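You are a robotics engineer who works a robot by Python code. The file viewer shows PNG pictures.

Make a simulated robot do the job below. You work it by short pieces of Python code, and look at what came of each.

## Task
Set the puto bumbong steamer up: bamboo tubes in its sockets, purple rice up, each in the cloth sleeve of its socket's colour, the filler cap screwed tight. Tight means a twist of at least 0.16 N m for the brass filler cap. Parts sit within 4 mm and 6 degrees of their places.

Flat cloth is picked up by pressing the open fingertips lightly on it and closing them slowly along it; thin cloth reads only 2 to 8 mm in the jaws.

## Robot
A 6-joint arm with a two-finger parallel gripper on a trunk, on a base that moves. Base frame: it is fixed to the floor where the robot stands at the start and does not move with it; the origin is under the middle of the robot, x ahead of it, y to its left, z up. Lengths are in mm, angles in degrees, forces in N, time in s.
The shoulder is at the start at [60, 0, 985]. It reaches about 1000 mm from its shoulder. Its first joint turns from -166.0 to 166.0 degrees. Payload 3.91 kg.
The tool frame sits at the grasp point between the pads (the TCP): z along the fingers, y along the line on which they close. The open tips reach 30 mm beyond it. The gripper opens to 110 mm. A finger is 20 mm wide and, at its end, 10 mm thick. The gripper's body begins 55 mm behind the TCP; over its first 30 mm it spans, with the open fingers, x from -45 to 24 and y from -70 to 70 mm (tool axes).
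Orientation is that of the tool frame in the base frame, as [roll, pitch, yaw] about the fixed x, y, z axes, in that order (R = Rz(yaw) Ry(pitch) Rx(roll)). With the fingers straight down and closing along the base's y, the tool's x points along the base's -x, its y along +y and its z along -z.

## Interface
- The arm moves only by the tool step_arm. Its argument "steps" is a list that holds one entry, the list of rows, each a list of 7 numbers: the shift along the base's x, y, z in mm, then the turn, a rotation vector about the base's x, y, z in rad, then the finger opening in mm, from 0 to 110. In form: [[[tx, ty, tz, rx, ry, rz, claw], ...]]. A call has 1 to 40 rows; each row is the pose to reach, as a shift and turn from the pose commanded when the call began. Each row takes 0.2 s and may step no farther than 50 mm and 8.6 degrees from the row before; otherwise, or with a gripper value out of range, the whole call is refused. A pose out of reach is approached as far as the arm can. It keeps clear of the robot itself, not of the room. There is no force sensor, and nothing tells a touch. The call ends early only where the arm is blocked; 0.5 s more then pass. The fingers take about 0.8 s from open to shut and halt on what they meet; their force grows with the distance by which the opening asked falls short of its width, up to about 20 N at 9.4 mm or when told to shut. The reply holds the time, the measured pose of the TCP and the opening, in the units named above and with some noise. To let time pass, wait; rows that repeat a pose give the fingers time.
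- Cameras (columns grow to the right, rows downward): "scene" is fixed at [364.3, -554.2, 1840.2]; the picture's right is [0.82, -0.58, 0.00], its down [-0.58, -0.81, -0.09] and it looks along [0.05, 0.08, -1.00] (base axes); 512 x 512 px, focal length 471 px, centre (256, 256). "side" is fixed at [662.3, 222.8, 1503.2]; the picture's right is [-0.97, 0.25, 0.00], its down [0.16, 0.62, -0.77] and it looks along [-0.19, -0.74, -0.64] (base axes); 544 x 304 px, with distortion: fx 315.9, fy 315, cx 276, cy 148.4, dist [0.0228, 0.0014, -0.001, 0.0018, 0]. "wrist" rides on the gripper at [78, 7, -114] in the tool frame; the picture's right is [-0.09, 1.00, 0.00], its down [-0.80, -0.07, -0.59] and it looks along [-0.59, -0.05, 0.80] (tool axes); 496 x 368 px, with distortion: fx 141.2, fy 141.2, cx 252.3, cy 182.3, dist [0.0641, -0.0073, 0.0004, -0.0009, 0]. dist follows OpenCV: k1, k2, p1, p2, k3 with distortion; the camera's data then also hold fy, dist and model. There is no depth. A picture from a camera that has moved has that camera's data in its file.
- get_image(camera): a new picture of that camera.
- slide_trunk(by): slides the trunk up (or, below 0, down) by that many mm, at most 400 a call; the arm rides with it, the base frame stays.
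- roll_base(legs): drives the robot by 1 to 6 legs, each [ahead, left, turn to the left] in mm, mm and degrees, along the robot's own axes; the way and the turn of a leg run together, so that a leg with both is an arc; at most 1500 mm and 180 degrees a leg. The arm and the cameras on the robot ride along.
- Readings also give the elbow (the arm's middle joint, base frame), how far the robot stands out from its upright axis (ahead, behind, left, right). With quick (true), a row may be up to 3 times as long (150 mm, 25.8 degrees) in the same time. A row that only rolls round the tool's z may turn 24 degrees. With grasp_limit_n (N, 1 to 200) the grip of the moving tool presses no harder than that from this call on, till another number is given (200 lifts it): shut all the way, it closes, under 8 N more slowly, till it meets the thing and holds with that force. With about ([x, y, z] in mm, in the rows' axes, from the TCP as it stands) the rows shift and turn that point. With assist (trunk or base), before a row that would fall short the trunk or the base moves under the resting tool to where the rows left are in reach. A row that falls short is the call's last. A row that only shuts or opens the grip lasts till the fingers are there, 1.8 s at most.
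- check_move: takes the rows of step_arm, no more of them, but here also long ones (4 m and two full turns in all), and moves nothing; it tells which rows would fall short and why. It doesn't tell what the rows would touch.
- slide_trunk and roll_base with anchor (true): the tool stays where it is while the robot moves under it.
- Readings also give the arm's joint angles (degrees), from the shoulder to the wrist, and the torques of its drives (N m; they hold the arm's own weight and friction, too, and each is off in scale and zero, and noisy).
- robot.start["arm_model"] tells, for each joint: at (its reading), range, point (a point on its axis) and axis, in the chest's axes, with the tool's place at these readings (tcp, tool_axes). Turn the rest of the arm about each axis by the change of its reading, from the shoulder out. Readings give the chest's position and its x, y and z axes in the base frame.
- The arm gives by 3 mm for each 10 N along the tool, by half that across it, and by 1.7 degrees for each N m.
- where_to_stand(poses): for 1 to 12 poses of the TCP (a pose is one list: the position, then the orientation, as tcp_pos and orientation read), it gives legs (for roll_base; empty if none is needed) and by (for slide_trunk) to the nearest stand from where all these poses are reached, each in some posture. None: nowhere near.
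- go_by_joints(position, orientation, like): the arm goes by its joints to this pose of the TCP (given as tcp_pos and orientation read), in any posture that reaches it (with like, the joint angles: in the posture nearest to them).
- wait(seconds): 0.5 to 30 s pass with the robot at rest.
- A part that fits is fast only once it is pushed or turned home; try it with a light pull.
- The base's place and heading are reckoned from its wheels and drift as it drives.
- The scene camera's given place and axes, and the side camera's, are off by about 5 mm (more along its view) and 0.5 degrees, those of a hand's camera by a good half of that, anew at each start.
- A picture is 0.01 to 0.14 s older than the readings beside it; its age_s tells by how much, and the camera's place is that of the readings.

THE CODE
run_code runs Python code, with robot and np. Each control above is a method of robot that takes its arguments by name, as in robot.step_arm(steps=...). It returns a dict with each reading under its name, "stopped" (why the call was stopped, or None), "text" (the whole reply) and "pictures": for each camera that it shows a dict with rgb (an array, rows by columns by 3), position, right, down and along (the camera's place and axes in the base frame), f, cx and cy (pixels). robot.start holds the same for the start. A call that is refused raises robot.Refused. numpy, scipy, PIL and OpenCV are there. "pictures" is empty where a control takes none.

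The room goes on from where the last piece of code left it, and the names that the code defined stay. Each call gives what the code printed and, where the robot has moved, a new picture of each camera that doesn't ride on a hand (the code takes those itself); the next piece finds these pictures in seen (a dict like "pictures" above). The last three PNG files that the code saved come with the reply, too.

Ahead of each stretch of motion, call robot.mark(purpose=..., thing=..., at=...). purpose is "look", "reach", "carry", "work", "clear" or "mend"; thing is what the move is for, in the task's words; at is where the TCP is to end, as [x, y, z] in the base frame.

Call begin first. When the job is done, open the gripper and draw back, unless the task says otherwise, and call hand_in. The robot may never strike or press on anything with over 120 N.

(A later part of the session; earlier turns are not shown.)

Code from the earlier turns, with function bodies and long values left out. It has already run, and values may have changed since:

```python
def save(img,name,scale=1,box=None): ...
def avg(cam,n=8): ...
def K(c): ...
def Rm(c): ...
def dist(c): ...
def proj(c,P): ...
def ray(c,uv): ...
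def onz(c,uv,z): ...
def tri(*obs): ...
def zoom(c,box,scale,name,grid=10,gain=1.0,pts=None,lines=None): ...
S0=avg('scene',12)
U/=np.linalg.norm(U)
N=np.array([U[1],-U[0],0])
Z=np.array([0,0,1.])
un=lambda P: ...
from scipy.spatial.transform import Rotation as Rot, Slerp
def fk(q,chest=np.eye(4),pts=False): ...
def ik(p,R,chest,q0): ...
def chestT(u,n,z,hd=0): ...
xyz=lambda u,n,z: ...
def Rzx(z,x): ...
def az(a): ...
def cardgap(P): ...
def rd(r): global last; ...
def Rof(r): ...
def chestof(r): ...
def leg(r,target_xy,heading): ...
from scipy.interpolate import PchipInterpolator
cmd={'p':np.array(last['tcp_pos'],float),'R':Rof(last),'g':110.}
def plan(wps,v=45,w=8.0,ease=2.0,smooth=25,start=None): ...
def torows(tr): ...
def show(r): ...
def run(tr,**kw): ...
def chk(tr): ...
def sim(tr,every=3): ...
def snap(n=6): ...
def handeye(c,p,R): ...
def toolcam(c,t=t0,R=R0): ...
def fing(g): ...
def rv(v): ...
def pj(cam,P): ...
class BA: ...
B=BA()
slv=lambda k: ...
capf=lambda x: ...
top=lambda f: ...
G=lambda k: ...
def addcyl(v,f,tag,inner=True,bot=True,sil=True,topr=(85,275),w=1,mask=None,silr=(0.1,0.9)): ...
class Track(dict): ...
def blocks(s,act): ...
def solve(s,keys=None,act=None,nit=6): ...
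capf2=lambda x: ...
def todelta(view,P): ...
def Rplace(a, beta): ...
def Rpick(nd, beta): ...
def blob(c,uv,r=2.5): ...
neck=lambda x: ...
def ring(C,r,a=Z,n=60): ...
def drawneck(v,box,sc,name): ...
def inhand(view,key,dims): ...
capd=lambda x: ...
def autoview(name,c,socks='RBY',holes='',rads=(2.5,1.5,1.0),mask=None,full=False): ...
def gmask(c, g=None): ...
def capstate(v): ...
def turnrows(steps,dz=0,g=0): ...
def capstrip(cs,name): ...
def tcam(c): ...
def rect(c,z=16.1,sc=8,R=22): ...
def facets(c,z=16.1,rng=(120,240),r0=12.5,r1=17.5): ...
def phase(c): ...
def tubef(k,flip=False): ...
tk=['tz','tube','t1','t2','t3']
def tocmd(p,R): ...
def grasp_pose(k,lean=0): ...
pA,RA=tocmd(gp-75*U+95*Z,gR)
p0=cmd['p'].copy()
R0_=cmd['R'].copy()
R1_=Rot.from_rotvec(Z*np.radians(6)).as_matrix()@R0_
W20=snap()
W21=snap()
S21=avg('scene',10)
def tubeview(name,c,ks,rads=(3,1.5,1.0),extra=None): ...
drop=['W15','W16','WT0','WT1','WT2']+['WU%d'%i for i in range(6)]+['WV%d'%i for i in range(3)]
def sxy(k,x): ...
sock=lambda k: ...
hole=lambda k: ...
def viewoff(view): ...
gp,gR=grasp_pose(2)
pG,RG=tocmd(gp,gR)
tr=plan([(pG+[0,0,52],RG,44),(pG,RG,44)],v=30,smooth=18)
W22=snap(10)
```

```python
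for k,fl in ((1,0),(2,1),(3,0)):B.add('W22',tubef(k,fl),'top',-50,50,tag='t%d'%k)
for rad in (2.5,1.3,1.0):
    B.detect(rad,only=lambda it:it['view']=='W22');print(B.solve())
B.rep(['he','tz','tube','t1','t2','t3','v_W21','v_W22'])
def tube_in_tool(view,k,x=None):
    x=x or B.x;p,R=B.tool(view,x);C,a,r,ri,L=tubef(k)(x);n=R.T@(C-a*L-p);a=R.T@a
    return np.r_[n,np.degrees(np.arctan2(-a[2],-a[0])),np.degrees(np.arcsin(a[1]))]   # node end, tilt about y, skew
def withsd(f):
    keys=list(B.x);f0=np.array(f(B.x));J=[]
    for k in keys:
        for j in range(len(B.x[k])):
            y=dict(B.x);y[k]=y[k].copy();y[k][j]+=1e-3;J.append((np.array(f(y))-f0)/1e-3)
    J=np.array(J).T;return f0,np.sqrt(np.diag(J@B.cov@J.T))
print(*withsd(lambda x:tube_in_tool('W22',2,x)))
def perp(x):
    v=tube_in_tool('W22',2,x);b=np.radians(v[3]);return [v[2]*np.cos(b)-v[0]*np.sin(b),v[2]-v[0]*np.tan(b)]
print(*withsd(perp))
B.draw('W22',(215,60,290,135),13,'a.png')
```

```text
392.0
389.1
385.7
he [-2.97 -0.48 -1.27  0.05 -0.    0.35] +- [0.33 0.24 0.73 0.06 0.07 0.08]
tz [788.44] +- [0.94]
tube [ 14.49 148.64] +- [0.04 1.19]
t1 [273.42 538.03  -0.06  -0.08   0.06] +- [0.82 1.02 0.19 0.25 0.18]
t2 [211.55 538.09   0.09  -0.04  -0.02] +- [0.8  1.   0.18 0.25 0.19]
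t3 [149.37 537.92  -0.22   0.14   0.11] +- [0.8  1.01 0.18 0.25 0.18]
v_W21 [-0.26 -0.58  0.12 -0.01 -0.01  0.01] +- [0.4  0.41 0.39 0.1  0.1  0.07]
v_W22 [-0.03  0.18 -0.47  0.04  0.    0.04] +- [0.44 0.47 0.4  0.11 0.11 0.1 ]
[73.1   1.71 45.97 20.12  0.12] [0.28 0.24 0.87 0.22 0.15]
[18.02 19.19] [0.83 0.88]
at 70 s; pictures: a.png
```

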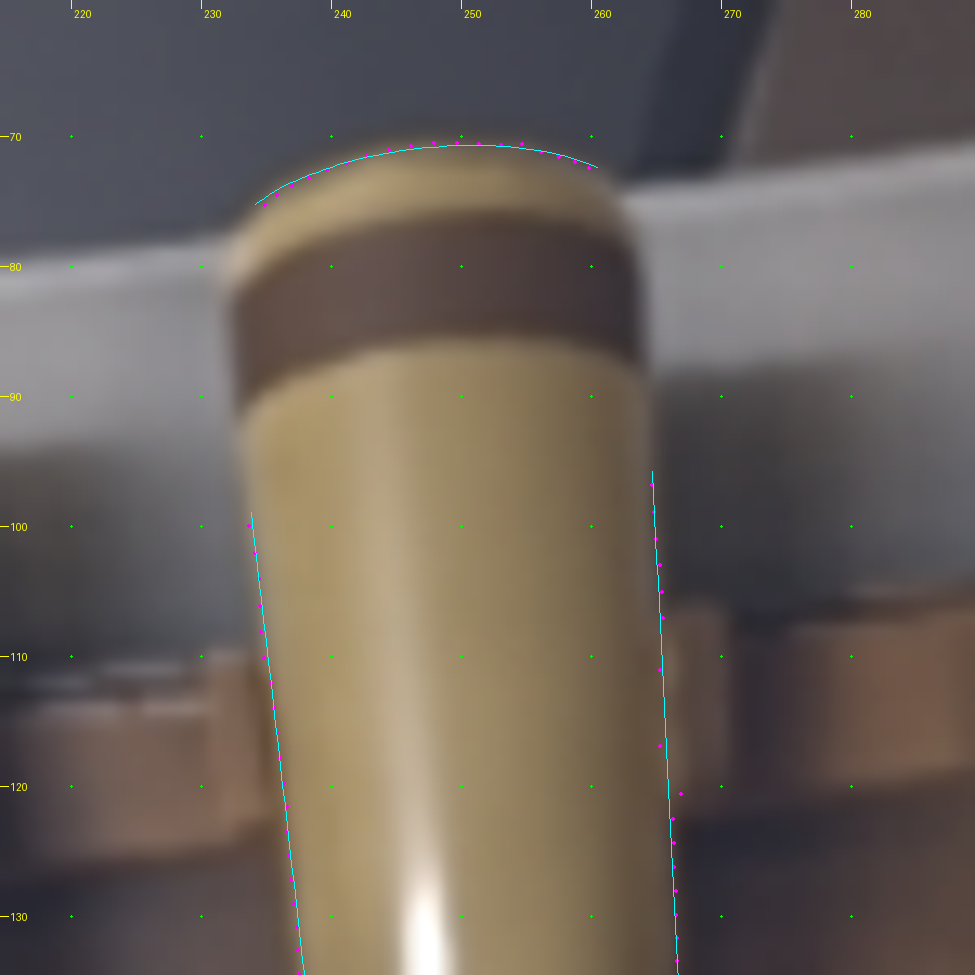

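```python
v=tube_in_tool('W22',2)
t_=cmd['p']+cmd['R']@np.array([0,1.6,0.8])
r=run([(t_,cmd['R'],38.),(t_,cmd['R'],0.)]);W23=snap(10);W23['g']=29
tubeview('W23',W23,(1,3),rads=(2.5,))
for k,fl in ((1,0),(3,0)):B.add('W23',tubef(k,fl),'top',-50,50,tag='t%d'%k)
for rad in (2.5,1.3,1.0):
    B.detect(rad,only=lambda it:it['view']=='W23');B.solve(['v_W23'])
print(tube_in_tool('W23',2))
B.draw('W23',(150,40,360,200),5,'a.png')
```

```text
t 70.5 stopped None tcp [ 493.3 -317.8  806.1] un [211.07 547.53 806.1 ] err [ 0.14 -0.17 -0.7 ] rot err [ 0.26  0.19 -0.03] grip 27.7
  q [-33.2, 63.9, 0.0, 93.9, 15.9, 40.8, 18.0] tau [0.2, -31.8, 0.08, -0.8, -0.19, 0.39, -0.01] trunk [-539.0, 1.0]
[73.45 -0.39 45.03 20.21  0.08]
at 71 s; pictures: scene, side, a.png
```

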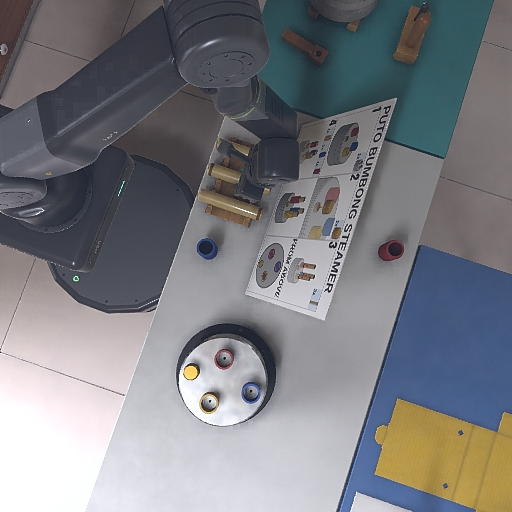

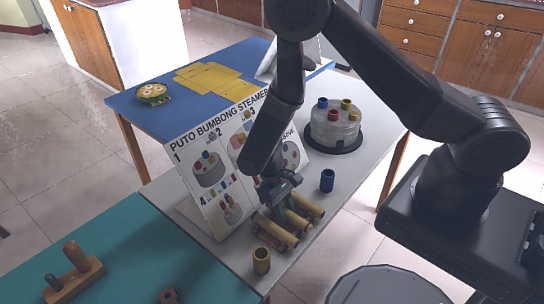

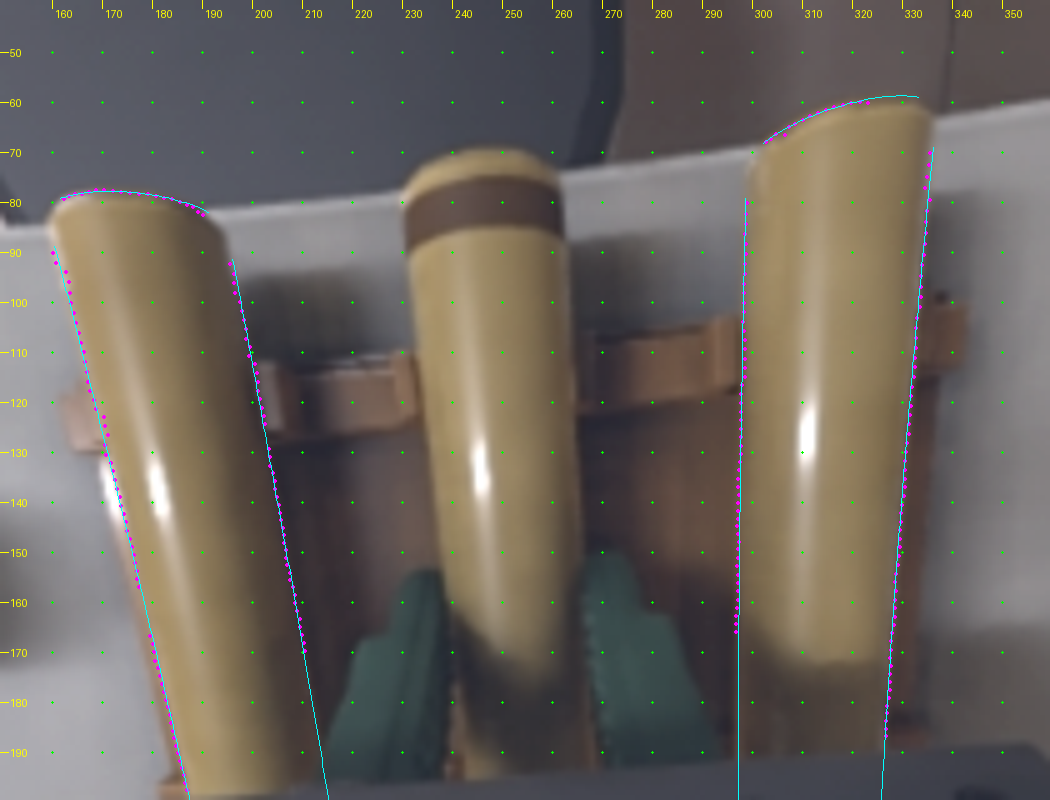

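```python
def held(view,key):
    """in-hand tube: key=[node end x,y,z, tilt, skew] in the tool frame; returns the node end as the 'top' face"""
    def f(x):
        p,R=B.tool(view,x);v=x[key];b,s=np.radians(v[3:5]);a=np.array([np.cos(b)*np.cos(s),-np.sin(s),np.sin(b)*np.cos(s)])
        return p+R@v[:3],R@a,x['tube'][0],0,x['tube'][1]
    return f
H=tube_in_tool('W23',2);H[1]=0;H[4]=0;print(H)
def place_pose(k,azim,H,gap,lean=0):
    """tool pose (true frame) with the tube upright and its node end 'gap' mm over the socket's rim"""
    R=Rplace(azim,H[3]);C=sock(k)(B.x)[0]+[0,0,gap];return C-R@H[:3],R
def body_pts(p,R,tube=None):
    P=[(x,y,z) for x in(-45,24) for y in(-75,0,75) for z in(-55,-100,-150)]+[(x,y,z) for x in(70,108) for y in(-12,28) for z in(-105,-145)]+[(x,y,30) for x in(-10,10) for y in(-35,35)]
    P=np.array(P,float)
    if tube is not None:
        b=np.radians(tube[3]);a=np.array([np.cos(b),0,np.sin(b)]);P=np.r_[P,[tube[:3]-a*s for s in(0,50,100,149)]]
    return p+P@R.T
def clear(P,tubes=(),rack=(1,2,3)):
    Q=np.c_[P@U,P@N,P[:,2]];out={}
    s=np.clip(((Q[:,1]-632)*152+(Q[:,2]-764)*260)/(152**2+260**2),0,1);out['card']=np.sqrt((Q[:,0]-np.clip(Q[:,0],-31,390))**2+(Q[:,1]-632-152*s)**2+(Q[:,2]-764-260*s)**2).min()
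    def cyl(c,r,z):return np.hypot(np.maximum(np.linalg.norm(P[:,:2]-c,axis=1)-r,0),np.maximum(P[:,2]-z,0)).min()
    out['steamer']=cyl((B.x['sR']+B.x['sB']+B.x['sY'])/3,90,897)
    out['sleeves']=min(cyl(B.x['l'+k],21,829) for k in 'BYR')
    out['rack']=np.sqrt((Q[:,0]-np.clip(Q[:,0],120,305))**2+(Q[:,1]-np.clip(Q[:,1],462,614))**2+np.maximum(Q[:,2]-803,0)**2).min()
    out['chest']=np.sqrt((Q[:,0]-np.clip(Q[:,0],-125,205))**2+np.maximum(Q[:,1]-350,0)**2+(Q[:,2]-np.clip(Q[:,2],780,945))**2).min()
    for k in tubes:out['T'+k]=cyl(B.x['s'+k],15,1019)
    return {k:int(v) for k,v in out.items()}
def jsim(q0,q1,H=None,tubes=(),n=10):
    C=chestof(last)
    for t in np.linspace(0,1,n+1):
        q=q0+(q1-q0)*t;T,P=fk(q,C,True);print(round(t,1),un(T[:3,3]).round(0),q.round(0),clear(body_pts(T[:3,3],T[:3,:3],H),tubes))
C=chestof(last)
pL=cmd['p']+[0,0,110]-15*N;qL,e=ik(pL,cmd['R'],C,last['joint angles'])
pH,RH=place_pose('B',-22,H,40);Ro,to=B.odo('B');pHr,RHr=Ro.T@(pH-to),Ro.T@RH
qH,e=ik(pHr,RHr,C,[16,50,0,112,5,-55,0]);jsim(qL,qH,H)
```

```text
[73.45  0.   45.03 20.21  0.  ]
0.0 [211. 532. 917.] [-34.  48.   0. 100.  14.  50.  22.] {'card': 99, 'steamer': 272, 'sleeves': 118, 'rack': 82, 'chest': 98}
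0.1 [183. 570. 906.] [-29.  48.   0. 101.  13.  40.  20.] {'card': 64, 'steamer': 235, 'sleeves': 109, 'rack': 70, 'chest': 139}
0.2 [151. 605. 901.] [-24.  48.   0. 103.  12.  30.  18.] {'card': 36, 'steamer': 197, 'sleeves': 96, 'rack': 56, 'chest': 163}
0.3 [113. 638. 900.] [-19.  48.   0. 104.  11.  19.  15.] {'card': 15, 'steamer': 160, 'sleeves': 86, 'rack': 44, 'chest': 172}
0.4 [ 71. 666. 905.] [-14.  48.   0. 106.  10.   9.  13.] {'card': 1, 'steamer': 126, 'sleeves': 83, 'rack': 49, 'chest': 183}
0.5 [ 26. 688. 915.] [ -8.  47.   0. 107.   9.  -1.  11.] {'card': 0, 'steamer': 95, 'sleeves': 101, 'rack': 89, 'chest': 185}
0.6 [-21. 704. 929.] [ -3.  47.   0. 109.   8. -11.   8.] {'card': 3, 'steamer': 66, 'sleeves': 128, 'rack': 144, 'chest': 187}
0.7 [-70. 712. 947.] [  2.  47.   0. 110.   6. -21.   6.] {'card': 10, 'steamer': 37, 'sleeves': 132, 'rack': 196, 'chest': 188}
0.8 [-119.  713.  969.] [  7.  47.   0. 112.   5. -32.   4.] {'card': 57, 'steamer': 23, 'sleeves': 145, 'rack': 223, 'chest': 187}
0.9 [-166.  705.  994.] [ 12.  47.   0. 114.   4. -42.   1.] {'card': 96, 'steamer': 11, 'sleeves': 169, 'rack': 258, 'chest': 183}
1.0 [-211.  689. 1022.] [ 18.  47.   0. 115.   3. -52.  -1.] {'card': 134, 'steamer': 40, 'sleeves': 195, 'rack': 291, 'chest': 179}
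at 71 s; pictures: none, as the robot has not moved
```

```python
def jmin(q0,q1,H=None,tubes=(),n=24):
    C=chestof(last);m={}
    for t in np.linspace(0,1,n+1):
        T=fk(q0+(q1-q0)*t,C)
        for k,v in clear(body_pts(T[:3,3],T[:3,:3],H),tubes).items():m[k]=min(m.get(k,999),v)
    return m
for lp,tilt,yaw in [((150,500,980),0,0),((100,520,980),12,0),((60,540,990),25,-10),((30,540,1000),25,-15),((100,500,1000),20,-10)]:
    RL=Rot.from_rotvec(Z*np.radians(yaw)).as_matrix()@Rot.from_rotvec(-U*np.radians(tilt)).as_matrix()@cmd['R']
    qL,e=ik(xyz(*lp),RL,C,last['joint angles']);print(lp,tilt,un(RL[:,2]),qL.round(0),clear(body_pts(xyz(*lp),RL,H)),'->',jmin(qL,qH,H))
```

```text
(150, 500, 980) 0 [-0.   -0.34 -0.94] [-29.  36.   0. 109.  11.  54.  20.] {'card': 158, 'steamer': 247, 'sleeves': 134, 'rack': 145, 'chest': 67} -> {'card': 13, 'steamer': 4, 'sleeves': 65, 'rack': 92, 'chest': 67}
(100, 520, 980) 12 [-0.   -0.14 -0.99] [-23.  32.   0. 115.   4.  40.  18.] {'card': 146, 'steamer': 211, 'sleeves': 120, 'rack': 145, 'chest': 91} -> {'card': 26, 'steamer': 9, 'sleeves': 69, 'rack': 114, 'chest': 91}
(60, 540, 990) 25 [-0.02  0.09 -1.  ] [-19.  28.   0. 121.  -5.  26.  32.] {'card': 144, 'steamer': 185, 'sleeves': 117, 'rack': 143, 'chest': 122} -> {'card': 40, 'steamer': 18, 'sleeves': 84, 'rack': 132, 'chest': 122}
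(30, 540, 1000) 25 [-0.02  0.09 -1.  ] [-13.  26.   0. 121.  -5.  28.  31.] {'card': 150, 'steamer': 166, 'sleeves': 123, 'rack': 162, 'chest': 123} -> {'card': 49, 'steamer': 19, 'sleeves': 92, 'rack': 152, 'chest': 123}
(100, 500, 1000) 20 [-0.  0. -1.] [-27.  25.   0. 123.  -0.  33.  36.] {'card': 180, 'steamer': 237, 'sleeves': 141, 'rack': 155, 'chest': 78} -> {'card': 38, 'steamer': 22, 'sleeves': 90, 'rack': 123, 'chest': 78}
at 71 s; pictures: none, as the robot has not moved
```

```python
pH,RH=place_pose('B',-22,H,48);pHr,RHr=Ro.T@(pH-to),Ro.T@RH
qH,e=ik(pHr,RHr,C,[16,50,0,112,5,-55,0])
RL=Rot.from_rotvec(Z*np.radians(-8)).as_matrix()@Rot.from_rotvec(-U*np.radians(28)).as_matrix()@cmd['R'];pL=xyz(10,545,1005)
qL,e=ik(pL,RL,C,last['joint angles']);print(qL.round(0),jmin(qL,qH,H))
tr=plan([(cmd['p']+[0,0,55],cmd['R'],0),(xyz(170,540,930),Rot.from_rotvec(-U*np.radians(5)).as_matrix()@cmd['R'],0),(pL,RL,0)],v=42,smooth=22)
def tmin(tr,H=None,tubes=(),skip=0):
    m={}
    for p,R,g in tr[skip:]:
        for k,v in clear(body_pts(p,R,H),tubes).items():m[k]=min(m.get(k,999),v)
    return m
print([un(p-cmd['p']).round(0) for p,R,g in tr[:4]],tmin(tr,H,skip=3))
robot.mark(purpose='carry',thing='bamboo tube to the blue socket',at=[float(a) for a in pHr-[0,0,76]])
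r=run(tr);W24=snap();W24['g']=29
def goj(p,R,like):
    r=rd(robot.go_by_joints(position=[float(a) for a in p],orientation=[float(a) for a in Rot.from_matrix(R).as_euler('xyz',degrees=True)],like=[float(a) for a in like]))
    cmd.update(p=np.array(p,float),R=R.copy());show(r)
    if r['stopped']:print(r['text'])
    return r
if not r['stopped'] and r['grip_width']>25:
    S24=avg('scene',8);D24=avg('side',8)
    r=goj(pHr,RHr,qH)
    W25=snap(12);W25['g']=29;S25=avg('scene',12);D25=avg('side',12)
    zoom(W25,(130,0,380,210),4.5,'a.png',grid=10);zoom(S25,(185,330,295,440),8,'b.png');zoom(D25,(295,40,375,150),8,'c.png')
```

```text
[-10.  25.   0. 122.  -5.  25.  21.] {'card': 60, 'steamer': 26, 'sleeves': 101, 'rack': 172, 'chest': 129}
[array([-0., -0., 10.]), array([-1., -0., 38.]), array([-13.,  -2.,  75.]), array([-33.,  -5., 107.])] {'card': 90, 'steamer': 149, 'sleeves': 99, 'rack': 79, 'chest': 108}
t 73.6 stopped None tcp [ 328.7 -433.8 1004.4] un [   9.73  544.18 1004.4 ] err [-0.7  0.5 -0.6] rot err [0.18 0.13 0.23] grip 27.7
  q [-9.9, 25.5, 0.0, 121.4, -4.7, 25.6, 20.3] tau [-0.43, -16.82, 0.18, -2.69, -0.43, -0.2, 0.03] trunk [-539.0, 1.0]
Traceback (most recent call last):
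  File "code53", line 22, in <module>
    r=goj(pHr,RHr,qH)
  File "code53", line 16, in goj
    r=rd(robot.go_by_joints(position=[float(a) for a in p],orientation=[float(a) for a in Rot.from_matrix(R).as_euler('xyz',degrees=True)],like=[float(a) for a in like]))
         ~~~~~~~~~~~~~~~~~~^^^^^^^^^^^^^^^^^^^^^^^^^^^^^^^^^^^^^^^^^^^^^^^^^^^^^^^^^^^^^^^^^^^^^^^^^^^^^^^^^^^^^^^^^^^^^^^^^^^^^^^^^^^^^^^^^^^^^^^^^^^^^^^^^^^^^^^^^^^^^^
Refused: it found no way there; nothing moved
at 74 s; pictures: scene, side
```

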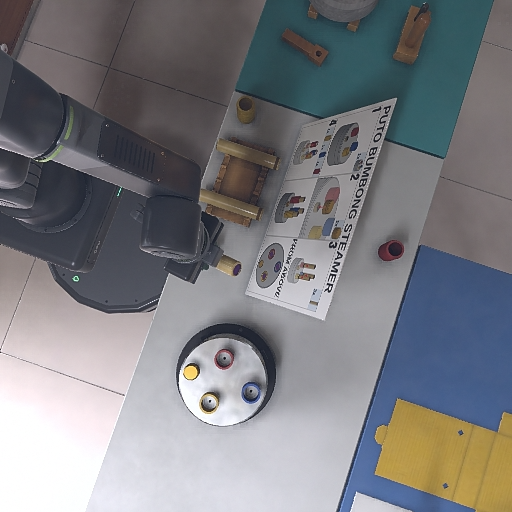

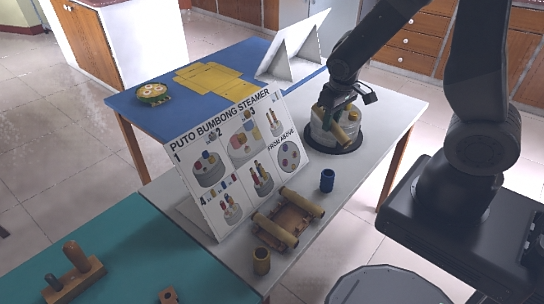

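```python
jsim(np.array(last['joint angles']),qH,H)
r=robot.check_move(steps=[torows([(pHr,RHr,0)])]);print(r['text'])
def jrows(qs,p1,R1,g,v=44,w=7.8,ease=2.0):
    """rows along a joint-space polyline from the present pose, ending exactly at (p1,R1)"""
    C=chestof(last);q0,_=ik(cmd['p'],cmd['R'],C,last['joint angles']);Q=np.array([q0]+list(qs))
    t=np.r_[0,np.cumsum(np.abs(np.diff(Q,axis=0)).max(1))];f=PchipInterpolator(t,Q) if len(Q)>2 else (lambda s:Q[0]+np.outer(s/t[-1],Q[1]-Q[0]))
    qq=f(np.linspace(0,t[-1],300));Ts=[fk(q,C) for q in qq]
    P=np.array([T[:3,3] for T in Ts]);RR=Rot.from_matrix([T[:3,:3] for T in Ts])
    ds=np.maximum.reduce([np.linalg.norm(np.diff(P,axis=0),axis=1)/v,np.degrees((RR[1:]*RR[:-1].inv()).magnitude())/w,np.abs(np.diff(qq,axis=0)).max(1)/12])
    s=np.r_[0,np.cumsum(ds)];L=s[-1];n=int(np.ceil(L+ease));tt=np.linspace(0,n,n*50+1);vel=np.clip(np.minimum(tt,n-tt)/ease,0,1);c=np.r_[0,np.cumsum((vel[1:]+vel[:-1])/2)];c=c/c[-1]*L
    out=[];ql=[]
    for k in range(1,n+1):
        q=np.array([np.interp(c[k*50],s,qq[:,j]) for j in range(7)]);T=fk(q,C);out.append((T[:3,3],T[:3,:3],cmd['g']+(g-cmd['g'])*k/n));ql.append(q)
    out[-1]=(p1,R1,g);return out,np.array(ql)
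tr,ql=jrows([qH],pHr,RHr,0);print(ql.round(1));chk(tr)
```

```text
0.0 [  10.  544. 1004.] [-10.  26.   0. 121.  -5.  26.  20.] {'card': 149, 'steamer': 149, 'sleeves': 122, 'rack': 177, 'chest': 128}
0.1 [ -0. 570. 998.] [ -7.  28.   0. 121.  -4.  18.  18.] {'card': 129, 'steamer': 128, 'sleeves': 108, 'rack': 172, 'chest': 156}
0.2 [-14. 594. 995.] [ -4.  30.   0. 120.  -3.  10.  16.] {'card': 112, 'steamer': 108, 'sleeves': 100, 'rack': 173, 'chest': 153}
0.3 [-31. 617. 993.] [ -2.  32.   0. 120.  -2.   3.  14.] {'card': 94, 'steamer': 92, 'sleeves': 105, 'rack': 180, 'chest': 155}
0.4 [-51. 637. 994.] [  1.  34.   0. 119.  -1.  -5.  12.] {'card': 76, 'steamer': 76, 'sleeves': 122, 'rack': 193, 'chest': 160}
0.5 [-74. 655. 996.] [  4.  36.   0. 118.  -1. -13.  10.] {'card': 62, 'steamer': 68, 'sleeves': 148, 'rack': 212, 'chest': 162}
0.6 [ -99.  669. 1000.] [  7.  38.   0. 118.   0. -20.   7.] {'card': 64, 'steamer': 43, 'sleeves': 179, 'rack': 238, 'chest': 163}
0.7 [-125.  680. 1006.] [  9.  40.   0. 117.   1. -28.   5.] {'card': 78, 'steamer': 25, 'sleeves': 177, 'rack': 257, 'chest': 166}
0.8 [-154.  687. 1013.] [ 12.  42.   0. 116.   2. -36.   3.] {'card': 102, 'steamer': 29, 'sleeves': 181, 'rack': 268, 'chest': 170}
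0.9 [-183.  690. 1021.] [ 15.  44.   0. 116.   3. -43.   1.] {'card': 125, 'steamer': 38, 'sleeves': 191, 'rack': 282, 'chest': 174}
1.0 [-212.  688. 1030.] [ 18.  46.   0. 115.   3. -51.  -1.] {'card': 139, 'steamer': 48, 'sleeves': 201, 'rack': 297, 'chest': 179}
would fall short: row 1 (row 1: the arm can't take that pose from this posture; short by 207.0 mm and 49.0 degrees; another posture of the arm reaches the last pose; with assist the robot looks for a place from which the rows are in reach)
[[ -9.2  25.9   0.  121.3  -5.   23.3  20.4]
 [ -6.7  27.7   0.  120.7  -4.2  16.5  18.5]
 [ -3.5  30.1   0.  120.   -3.2   7.7  15.9]
 [ -0.3  32.5   0.  119.2  -2.2  -1.1  13.4]
 [  2.8  34.8   0.  118.5  -1.3  -9.8  10.8]
 [  5.9  37.1   0.  117.8  -0.3 -18.3   8.4]
 [  8.9  39.4   0.  117.1   0.6 -26.7   5.9]
 [ 11.9  41.6   0.  116.4   1.6 -34.9   3.6]
 [ 14.8  43.8   0.  115.8   2.5 -43.    1.2]
 [ 17.   45.4   0.  115.3   3.1 -48.9  -0.5]
 [ 17.7  45.9   0.  115.1   3.4 -50.9  -1.1]]
11 rows: every row is in reach
at 74 s; pictures: scene, side
```

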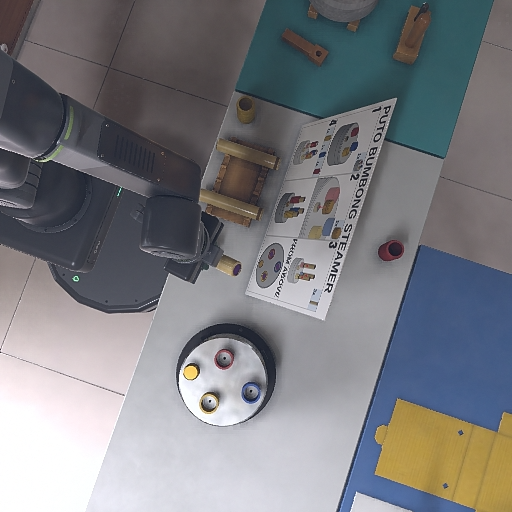

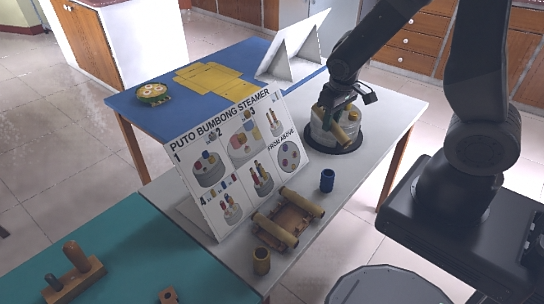

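```python
def jbest(qs,p1,R1,g):
    best=None
    for ease in (1.5,2,2.5,3):
        for w in (8.2,7.6,7.0):
            tr,ql=jrows(qs,p1,R1,g,w=w,ease=ease);j6=ql[:,5];m=min(np.abs(j6).min(),np.abs((j6[1:]+j6[:-1])/2).min());sc=min(m,2.2)-0.25*len(tr)
            if best is None or sc>best[0]:best=(sc,tr,ql,m)
    print('rows',len(best[1]),'nearest to straight wrist',round(best[3],1));return best[1],best[2]
tr,ql=jbest([qH],pHr,RHr,0);print(ql[:,5].round(1))
rr=robot.check_move(steps=[torows(tr)]);print(rr['text'])
if 'every row' in rr['text']:
    r=run(tr)
    W25=snap(12);W25['g']=29;S25=avg('scene',12);D25=avg('side',12)
    zoom(W25,(130,0,380,210),4.5,'a.png',grid=10);zoom(S25,(185,330,295,440),8,'b.png');zoom(D25,(295,40,375,150),8,'c.png')
```

```text
rows 11 nearest to straight wrist 1.8
[ 22.7  14.9   6.5  -1.8 -10.  -18.1 -26.  -33.8 -41.5 -48.4 -50.9]
every row is in reach
t 76.8 stopped None tcp [ 235.2 -682.4 1029.8] un [-212.36  689.85 1029.8 ] err [-0.95 -1.33 -0.05] rot err [ 0.14 -0.09  0.26] grip 27.7
  q [17.7, 45.8, 0.0, 115.0, 3.0, -50.5, -0.9] tau [-0.49, -26.4, 0.08, -1.74, -0.21, -1.23, -0.05] trunk [-539.0, 1.0]
at 77 s; pictures: scene, side, a.png, b.png, c.png
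```

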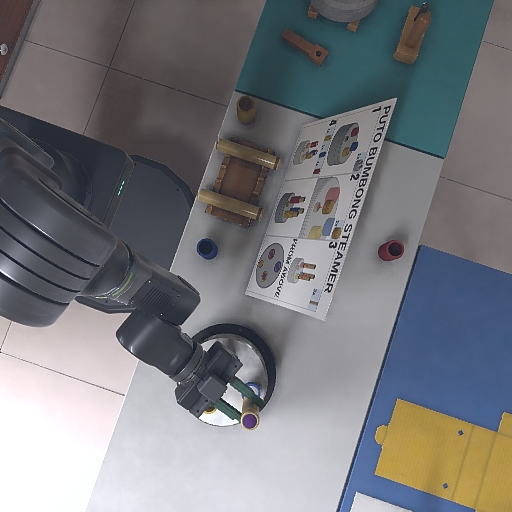

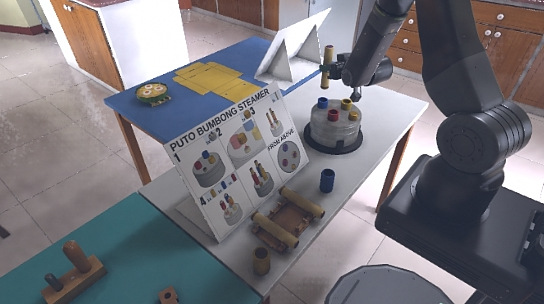

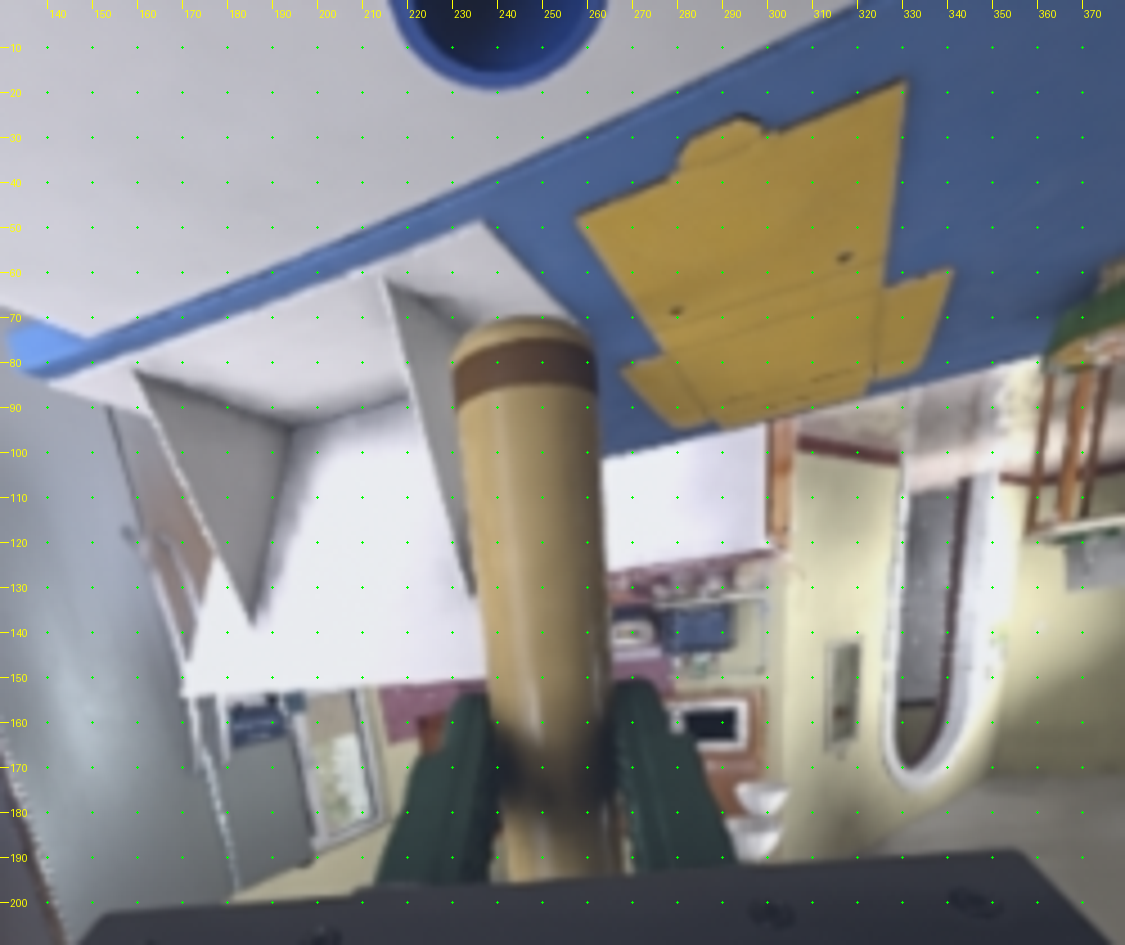

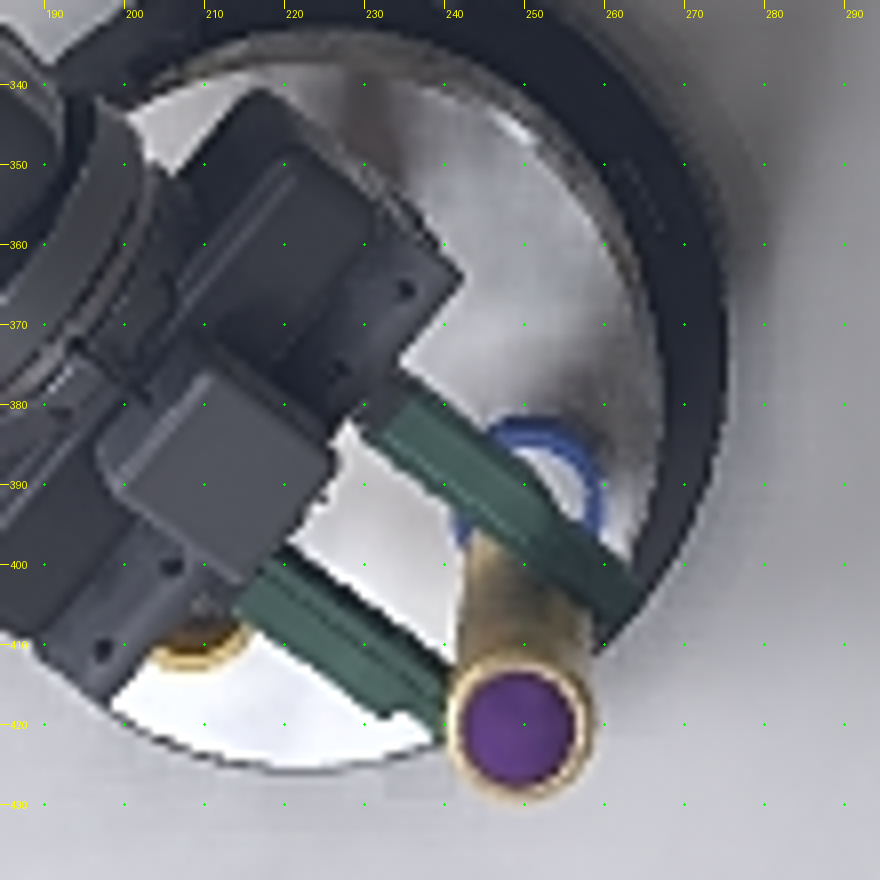

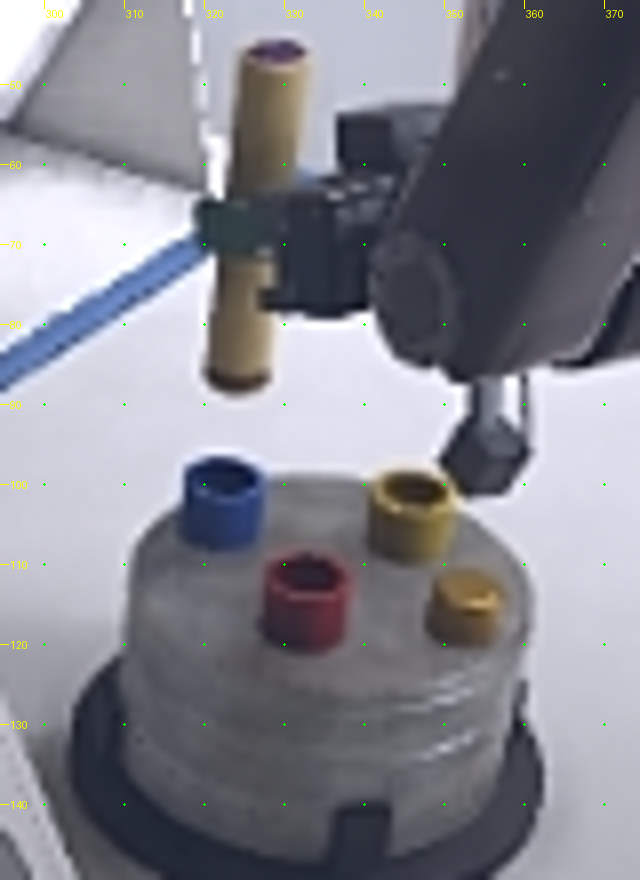

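```python
B.par('band',[4.5,12.5],2);B.par('rice',[11.5,0],[1,.5])
def shiftf(f,j):
    def g(x):
        C,a,r,ri,L=f(x);return C-a*x['band'][j],a,r,ri,L
    return g
def flipf(f):
    def g(x):
        C,a,r,ri,L=f(x);return C-a*L,-a,r,x['rice'][0],L
    return g
def addheld(view,key,tag=None,end=True,s0=.1):
    f=held(view,key);tag=tag or key
    for s in('s+','s-'):B.add(view,f,s,s0,.25,tag=tag);B.add(view,f,s,.25,.42,tag=tag)
    for j in(0,1):B.add(view,shiftf(f,j),'top',-55,55,tag=tag)
def slipcheck(views,H0):
    for v in views:
        key='tmp';B.par(key,H0,[3,1,.05,.05,.5]);addheld(v,key,'tmp')
        for rad in(2,1):
            B.detect(rad,only=lambda it:it['tag']=='tmp');B.solve([key])
        print(v,B.x[key]);B.items=[i for i in B.items if i['tag']!='tmp'];del B.x[key]
B.view('W24',W24,'wrist','B');B.view('W25',W25,'wrist','B')
B.par('h2',H,[3,.25,3,1,.2]);addheld('W23','h2')
for rad in(2.5,1.5,1):
    B.detect(rad,only=lambda it:it['tag']=='h2');B.solve(['band'])
print('band',B.x['band']);slipcheck(['W23','W24','W25'],H)
def linkf(view,k,key):
    return lambda x:(tube_in_tool(view,k,x)-x[key])/np.array([.3,.6,.3,.15,.4])
B.extra.append(linkf('W23',2,'h2'))
addheld('W24','h2');addheld('W25','h2')
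def addfixed(sv,S,dv,D,f,tag,dsil=((.1,.3),(.65,.95))):
    B.view(sv,S,'scene');B.add(sv,flipf(f),'in',0,360,tag=tag,w=1.5);B.add(sv,flipf(f),'top',80,280,tag=tag)
    if dv:
        B.view(dv,D,'side')
        for s in('s+','s-'):
            for a,b in dsil:B.add(dv,f,s,a,b,tag=tag)
        B.add(dv,flipf(f),'in',0,360,tag=tag)
addfixed('S25',S25,'D25',D25,held('W25','h2'),'h2')
B.add('W25',sock('B'),'top',100,260,tag='sB');B.add('W25',sock('B'),'in',110,250,tag='sB')
for k in 'RBY':addcyl('D25',sock(k),'s'+k)
for rad in(2,1.2,1):
    B.detect(rad,only=lambda it:it['view'] in('W24','W25','S25','D25'));print(B.solve())
B.rep(['he','h2','tube','rice','band','v_W25','shift'])
def offs(view,key,k,x):
    C,a,*_=held(view,key)(x);d=C-sock(k)(x)[0];p,R=B.tool(view,x);f=R[:,2]*[1,1,0];f/=np.linalg.norm(f);l=np.cross(Z,f)
    return [d@f,d@l,d[2],np.degrees(a@f),np.degrees(a@l)]
print('node end from socket: ahead, left, up, lean ahead, lean left',*withsd(lambda x:offs('W25','h2','B',x)))
B.draw('S25',(230,390,270,440),18,'a.png');B.draw('D25',(310,40,345,115),12,'b.png');B.draw('W25',(205,0,285,160),6,'c.png')
```

```text
band [ 2.8 12.5]
W23 [73.46  0.23 45.03 20.22 -0.04]
W24 [73.44  0.28 45.04 20.21 -0.27]
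W25 [73.42 -0.06 45.04 20.21 -0.03]
469.4
462.3
461.9
he [-3.04 -0.52 -1.02  0.05  0.    0.35] +- [0.28 0.21 0.43 0.06 0.06 0.07]
h2 [73.34  0.08 45.42 20.46 -0.09] +- [0.37 0.14 0.6  0.21 0.12]
tube [ 14.48 148.96] +- [0.04 0.69]
rice [11.21  0.  ] +- [0.16 0.5 ]
band [ 2.82 12.5 ] +- [0.34 2.  ]
v_W25 [-0.32  0.17  0.55 -0.06 -0.05 -0.  ] +- [0.37 0.52 0.47 0.11 0.09 0.12]
shift [-0.36  0.37  0.03] +- [0.15 0.16 0.11]
node end from socket: ahead, left, up, lean ahead, lean left [ 1.94 -1.55 48.67  0.13  0.27] [0.55 0.2  0.46 0.21 0.12]
at 77 s; pictures: a.png, b.png, c.png
```

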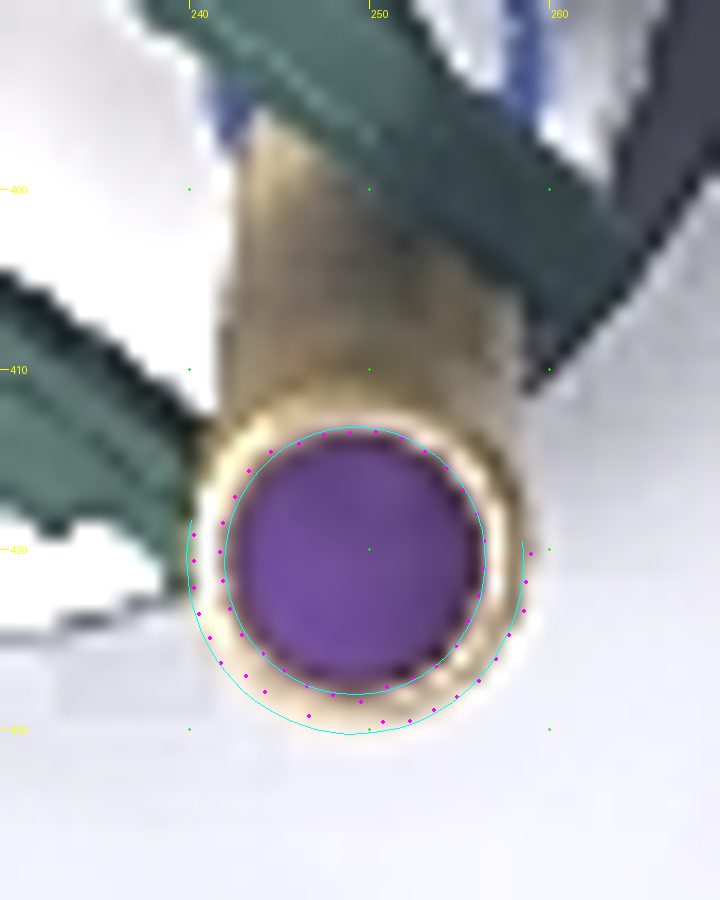

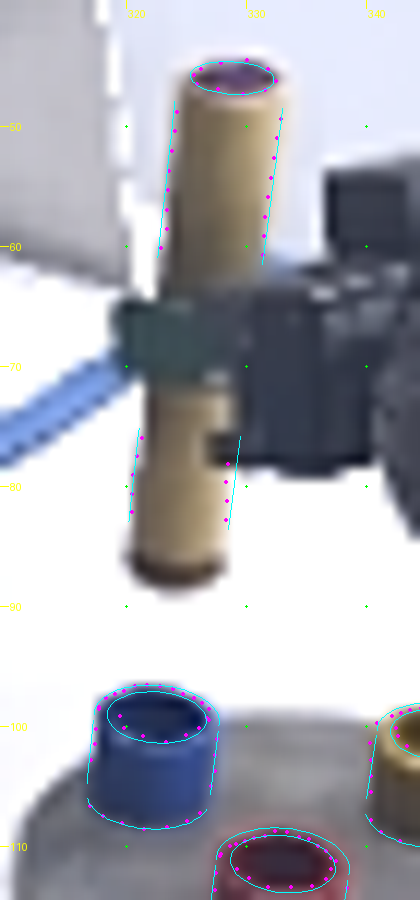

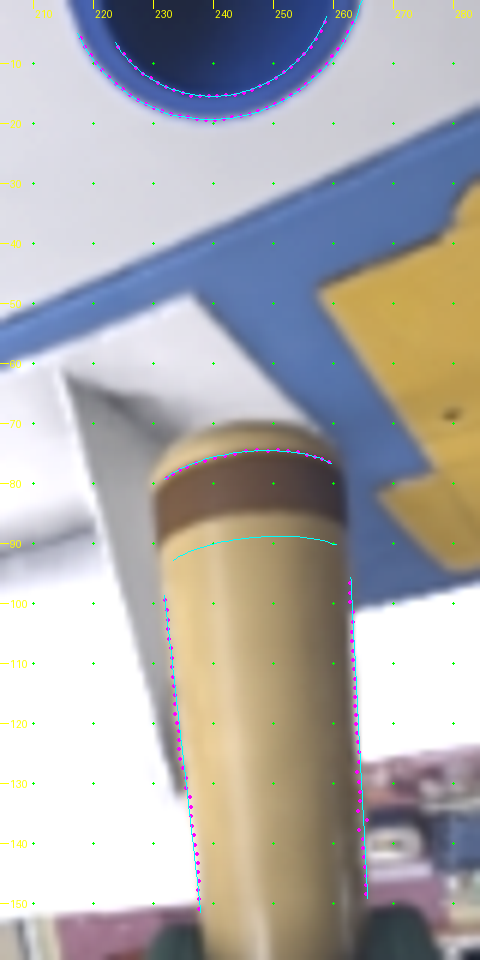

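```python
B.x['band'][1]=9.7;B.x0['band']=B.x['band'].copy()
B.detect(1.5,only=lambda it:it['tag']=='h2');print(B.solve())
def align(view,key,k,gap,adj=(0,0)):
    """command that puts the held tube upright with its node end 'gap' over the socket's rim"""
    c=B.views[view]['c'];Ro,t=B.odo('B');C,a,*_=held(view,key)(B.x);p,R=B.tool(view)
    w=np.cross(a,-Z);dR=Rot.from_rotvec(w).as_matrix();f=R[:,2]*[1,1,0];f/=np.linalg.norm(f)
    pn=sock(k)(B.x)[0]+[0,0,gap]+adj[0]*f+adj[1]*np.cross(Z,f)-dR@(C-p)
    return c['cmdp']+Ro.T@(pn-p),Ro.T@dR@Ro@c['cmdR']
p1,R1=align('W25','h2','B',4);print(p1-cmd['p'])
r=run(plan([(p1,R1,0)],v=22))
W26=snap(12);W26['g']=29;S26=avg('scene',12);D26=avg('side',12)
def socketview(view,c,k,key,gap):
    B.view(view,c,'wrist','B');addheld(view,key)
    B.add(view,sock(k),'in',-75,75,tag='s'+k);B.add(view,sock(k),'bot',-70,70,tag='s'+k)
    for s in('s+','s-'):B.add(view,sock(k),s,.15,.9,tag='s'+k)
    B.add(view,sock(k),'top',88,125,tag='s'+k);B.add(view,sock(k),'top',235,272,tag='s'+k)
socketview('W26',W26,'B','h2',4)
addfixed('S26',S26,'D26',D26,held('W26','h2'),'h2')
for rad in(2.5,1.2,1):
    B.detect(rad,only=lambda it:it['view'] in('W26','S26','D26'));print(B.solve())
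print('ahead, left, up, lean ahead, lean left',*withsd(lambda x:offs('W26','h2','B',x)));B.rep(['h2','v_W26'])
B.draw('W26',(205,10,285,110),10,'a.png');B.draw('D26',(310,50,345,115),12,'b.png');B.draw('S26',(230,380,270,430),16,'c.png')
```

```text
462.2
[  1.48   2.13 -44.69]
t 78.3 stopped None tcp [ 237.3 -679.1  984.4] un [-208.72  688.42  984.4 ] err [-0.33 -0.16 -0.76] rot err [ 0.09 -0.39  0.26] grip 27.7
  q [17.2, 53.6, 0.0, 114.4, 3.3, -57.8, -0.6] tau [-0.58, -27.58, -0.03, -0.77, -0.06, -1.05, -0.06] trunk [-539.0, 1.0]
501.7
483.4
482.0
ahead, left, up, lean ahead, lean left [-1.03  1.22  3.09  0.07  0.25] [0.47 0.12 0.37 0.19 0.11]
h2 [73.28  0.03 45.53 20.45 -0.1 ] +- [0.36 0.13 0.53 0.19 0.11]
v_W26 [-0.3   0.21  0.55  0.01  0.   -0.  ] +- [0.3  0.38 0.34 0.1  0.09 0.12]
at 78 s; pictures: scene, side, a.png, b.png, c.png
```

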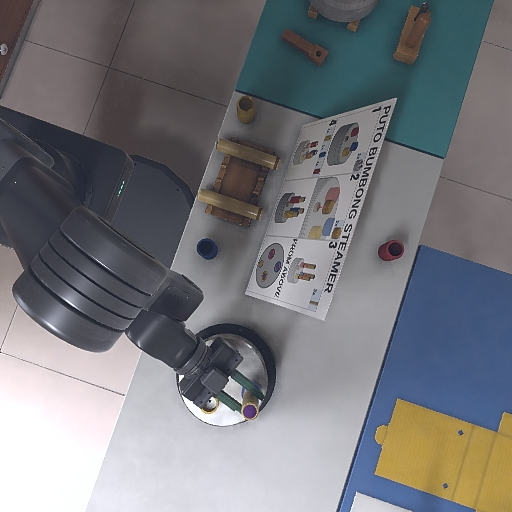

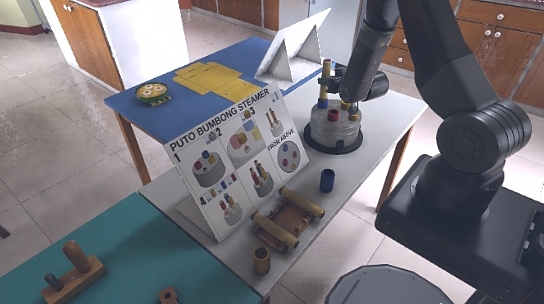

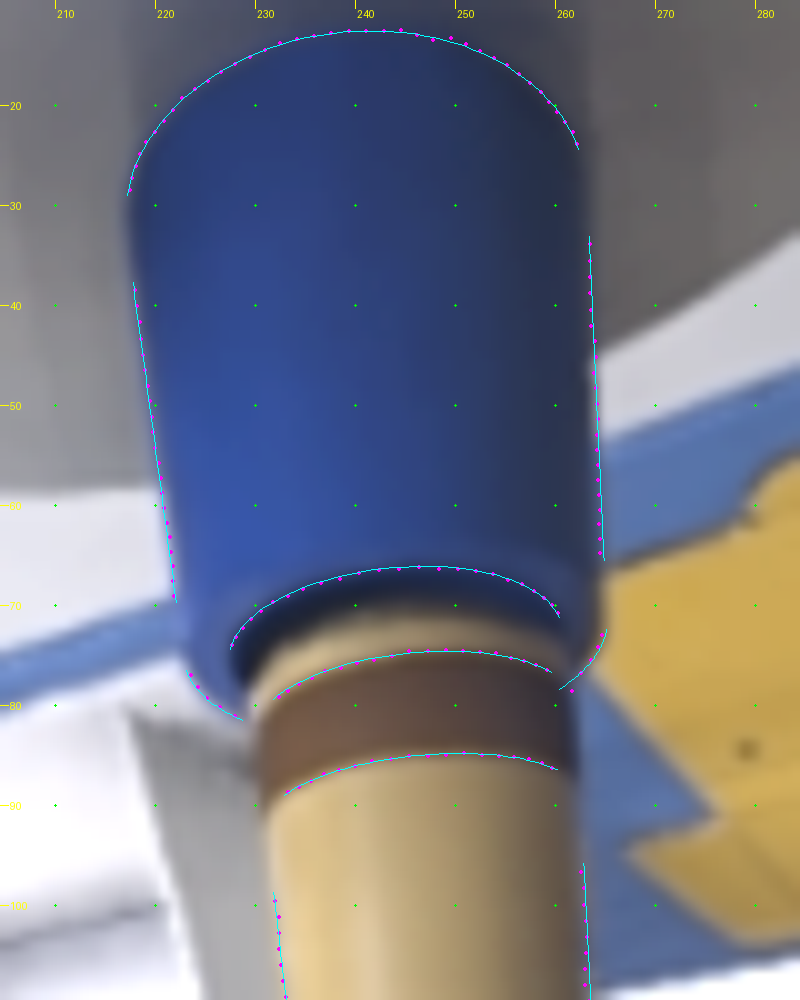

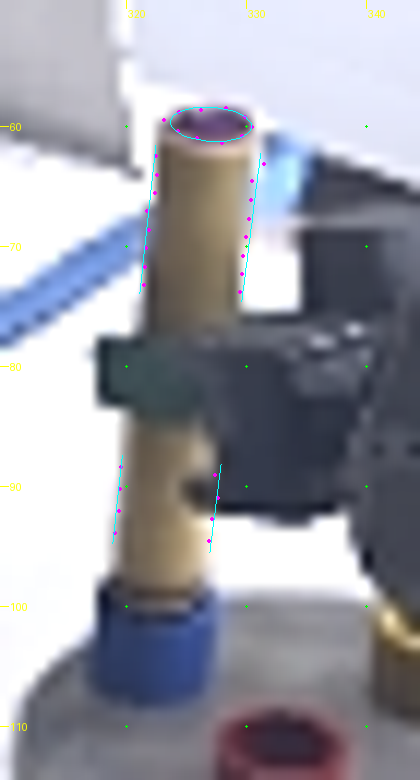

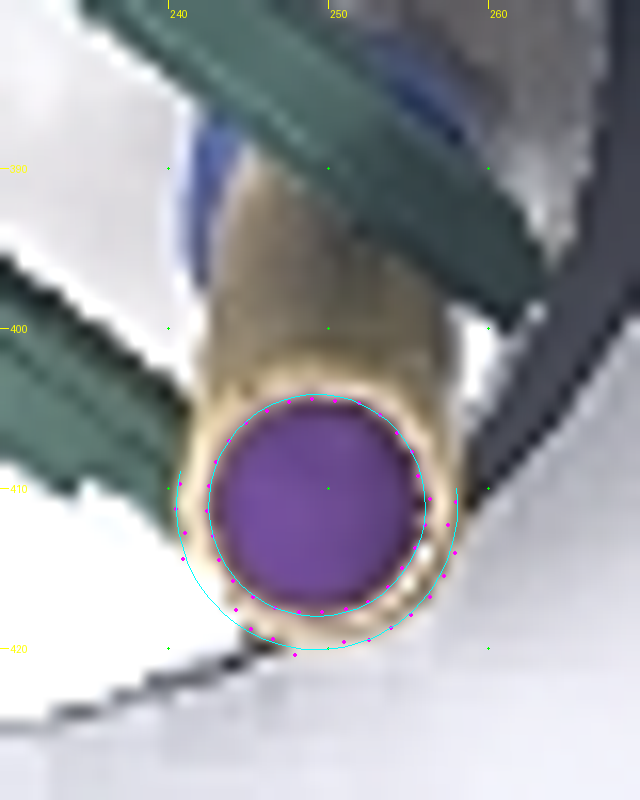

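```python
p1,R1=align('W26','h2','B',-3);print(p1-cmd['p'])
pm=p1.copy();pm[2]=cmd['p'][2]-1
r=run([(pm,R1,0),(p1+[0,0,2.5],R1,0),(p1,R1,0)])
def insview(view,k,key,fixed=True):
    c=snap(10);c['g']=29;B.view(view,c,'wrist','B')
    B.add(view,sock(k),'in',-60,60,tag='s'+k,w=.5);B.add(view,sock(k),'bot',-70,70,tag='s'+k)
    for s in('s+','s-'):B.add(view,sock(k),s,.15,.9,tag='s'+k)
    B.add(view,sock(k),'top',88,115,tag='s'+k);B.add(view,sock(k),'top',245,272,tag='s'+k)
    for rad in(2.5,1.2,1):
        B.detect(rad,only=lambda it:it['view']==view);B.solve(['v_'+view])
    print(view,'ahead, left, up, lean ahead, lean left',np.array(offs(view,key,k,B.x)),'pose off',*viewoff(view));return c
W27=insview('W27','B','h2');print(*viewoff('W26'))
B.draw('W27',(205,10,285,110),10,'a.png')
```

```text
[-0.55 -1.31 -6.07]
t 79.2 stopped None tcp [ 237.1 -681.1  978.9] un [-210.06  689.92  978.9 ] err [ 0.02 -0.85 -0.19] rot err [0.01 0.02 0.38] grip 27.7
  q [17.1, 54.5, 0.0, 114.1, 3.7, -58.3, -1.4] tau [-0.13, -27.22, 0.01, -0.7, -0.06, -1.17, -0.01] trunk [-539.0, 1.0]
W27 ahead, left, up, lean ahead, lean left [-0.64 -0.04 -2.41 -0.03 -0.4 ] pose off [-0.5  -0.02 -0.  ] [ 0.08 -0.    0.3 ]
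[-0.88 -0.73 -0.6 ] [ 0.15 -0.4   0.24]
at 79 s; pictures: scene, side, a.png
```

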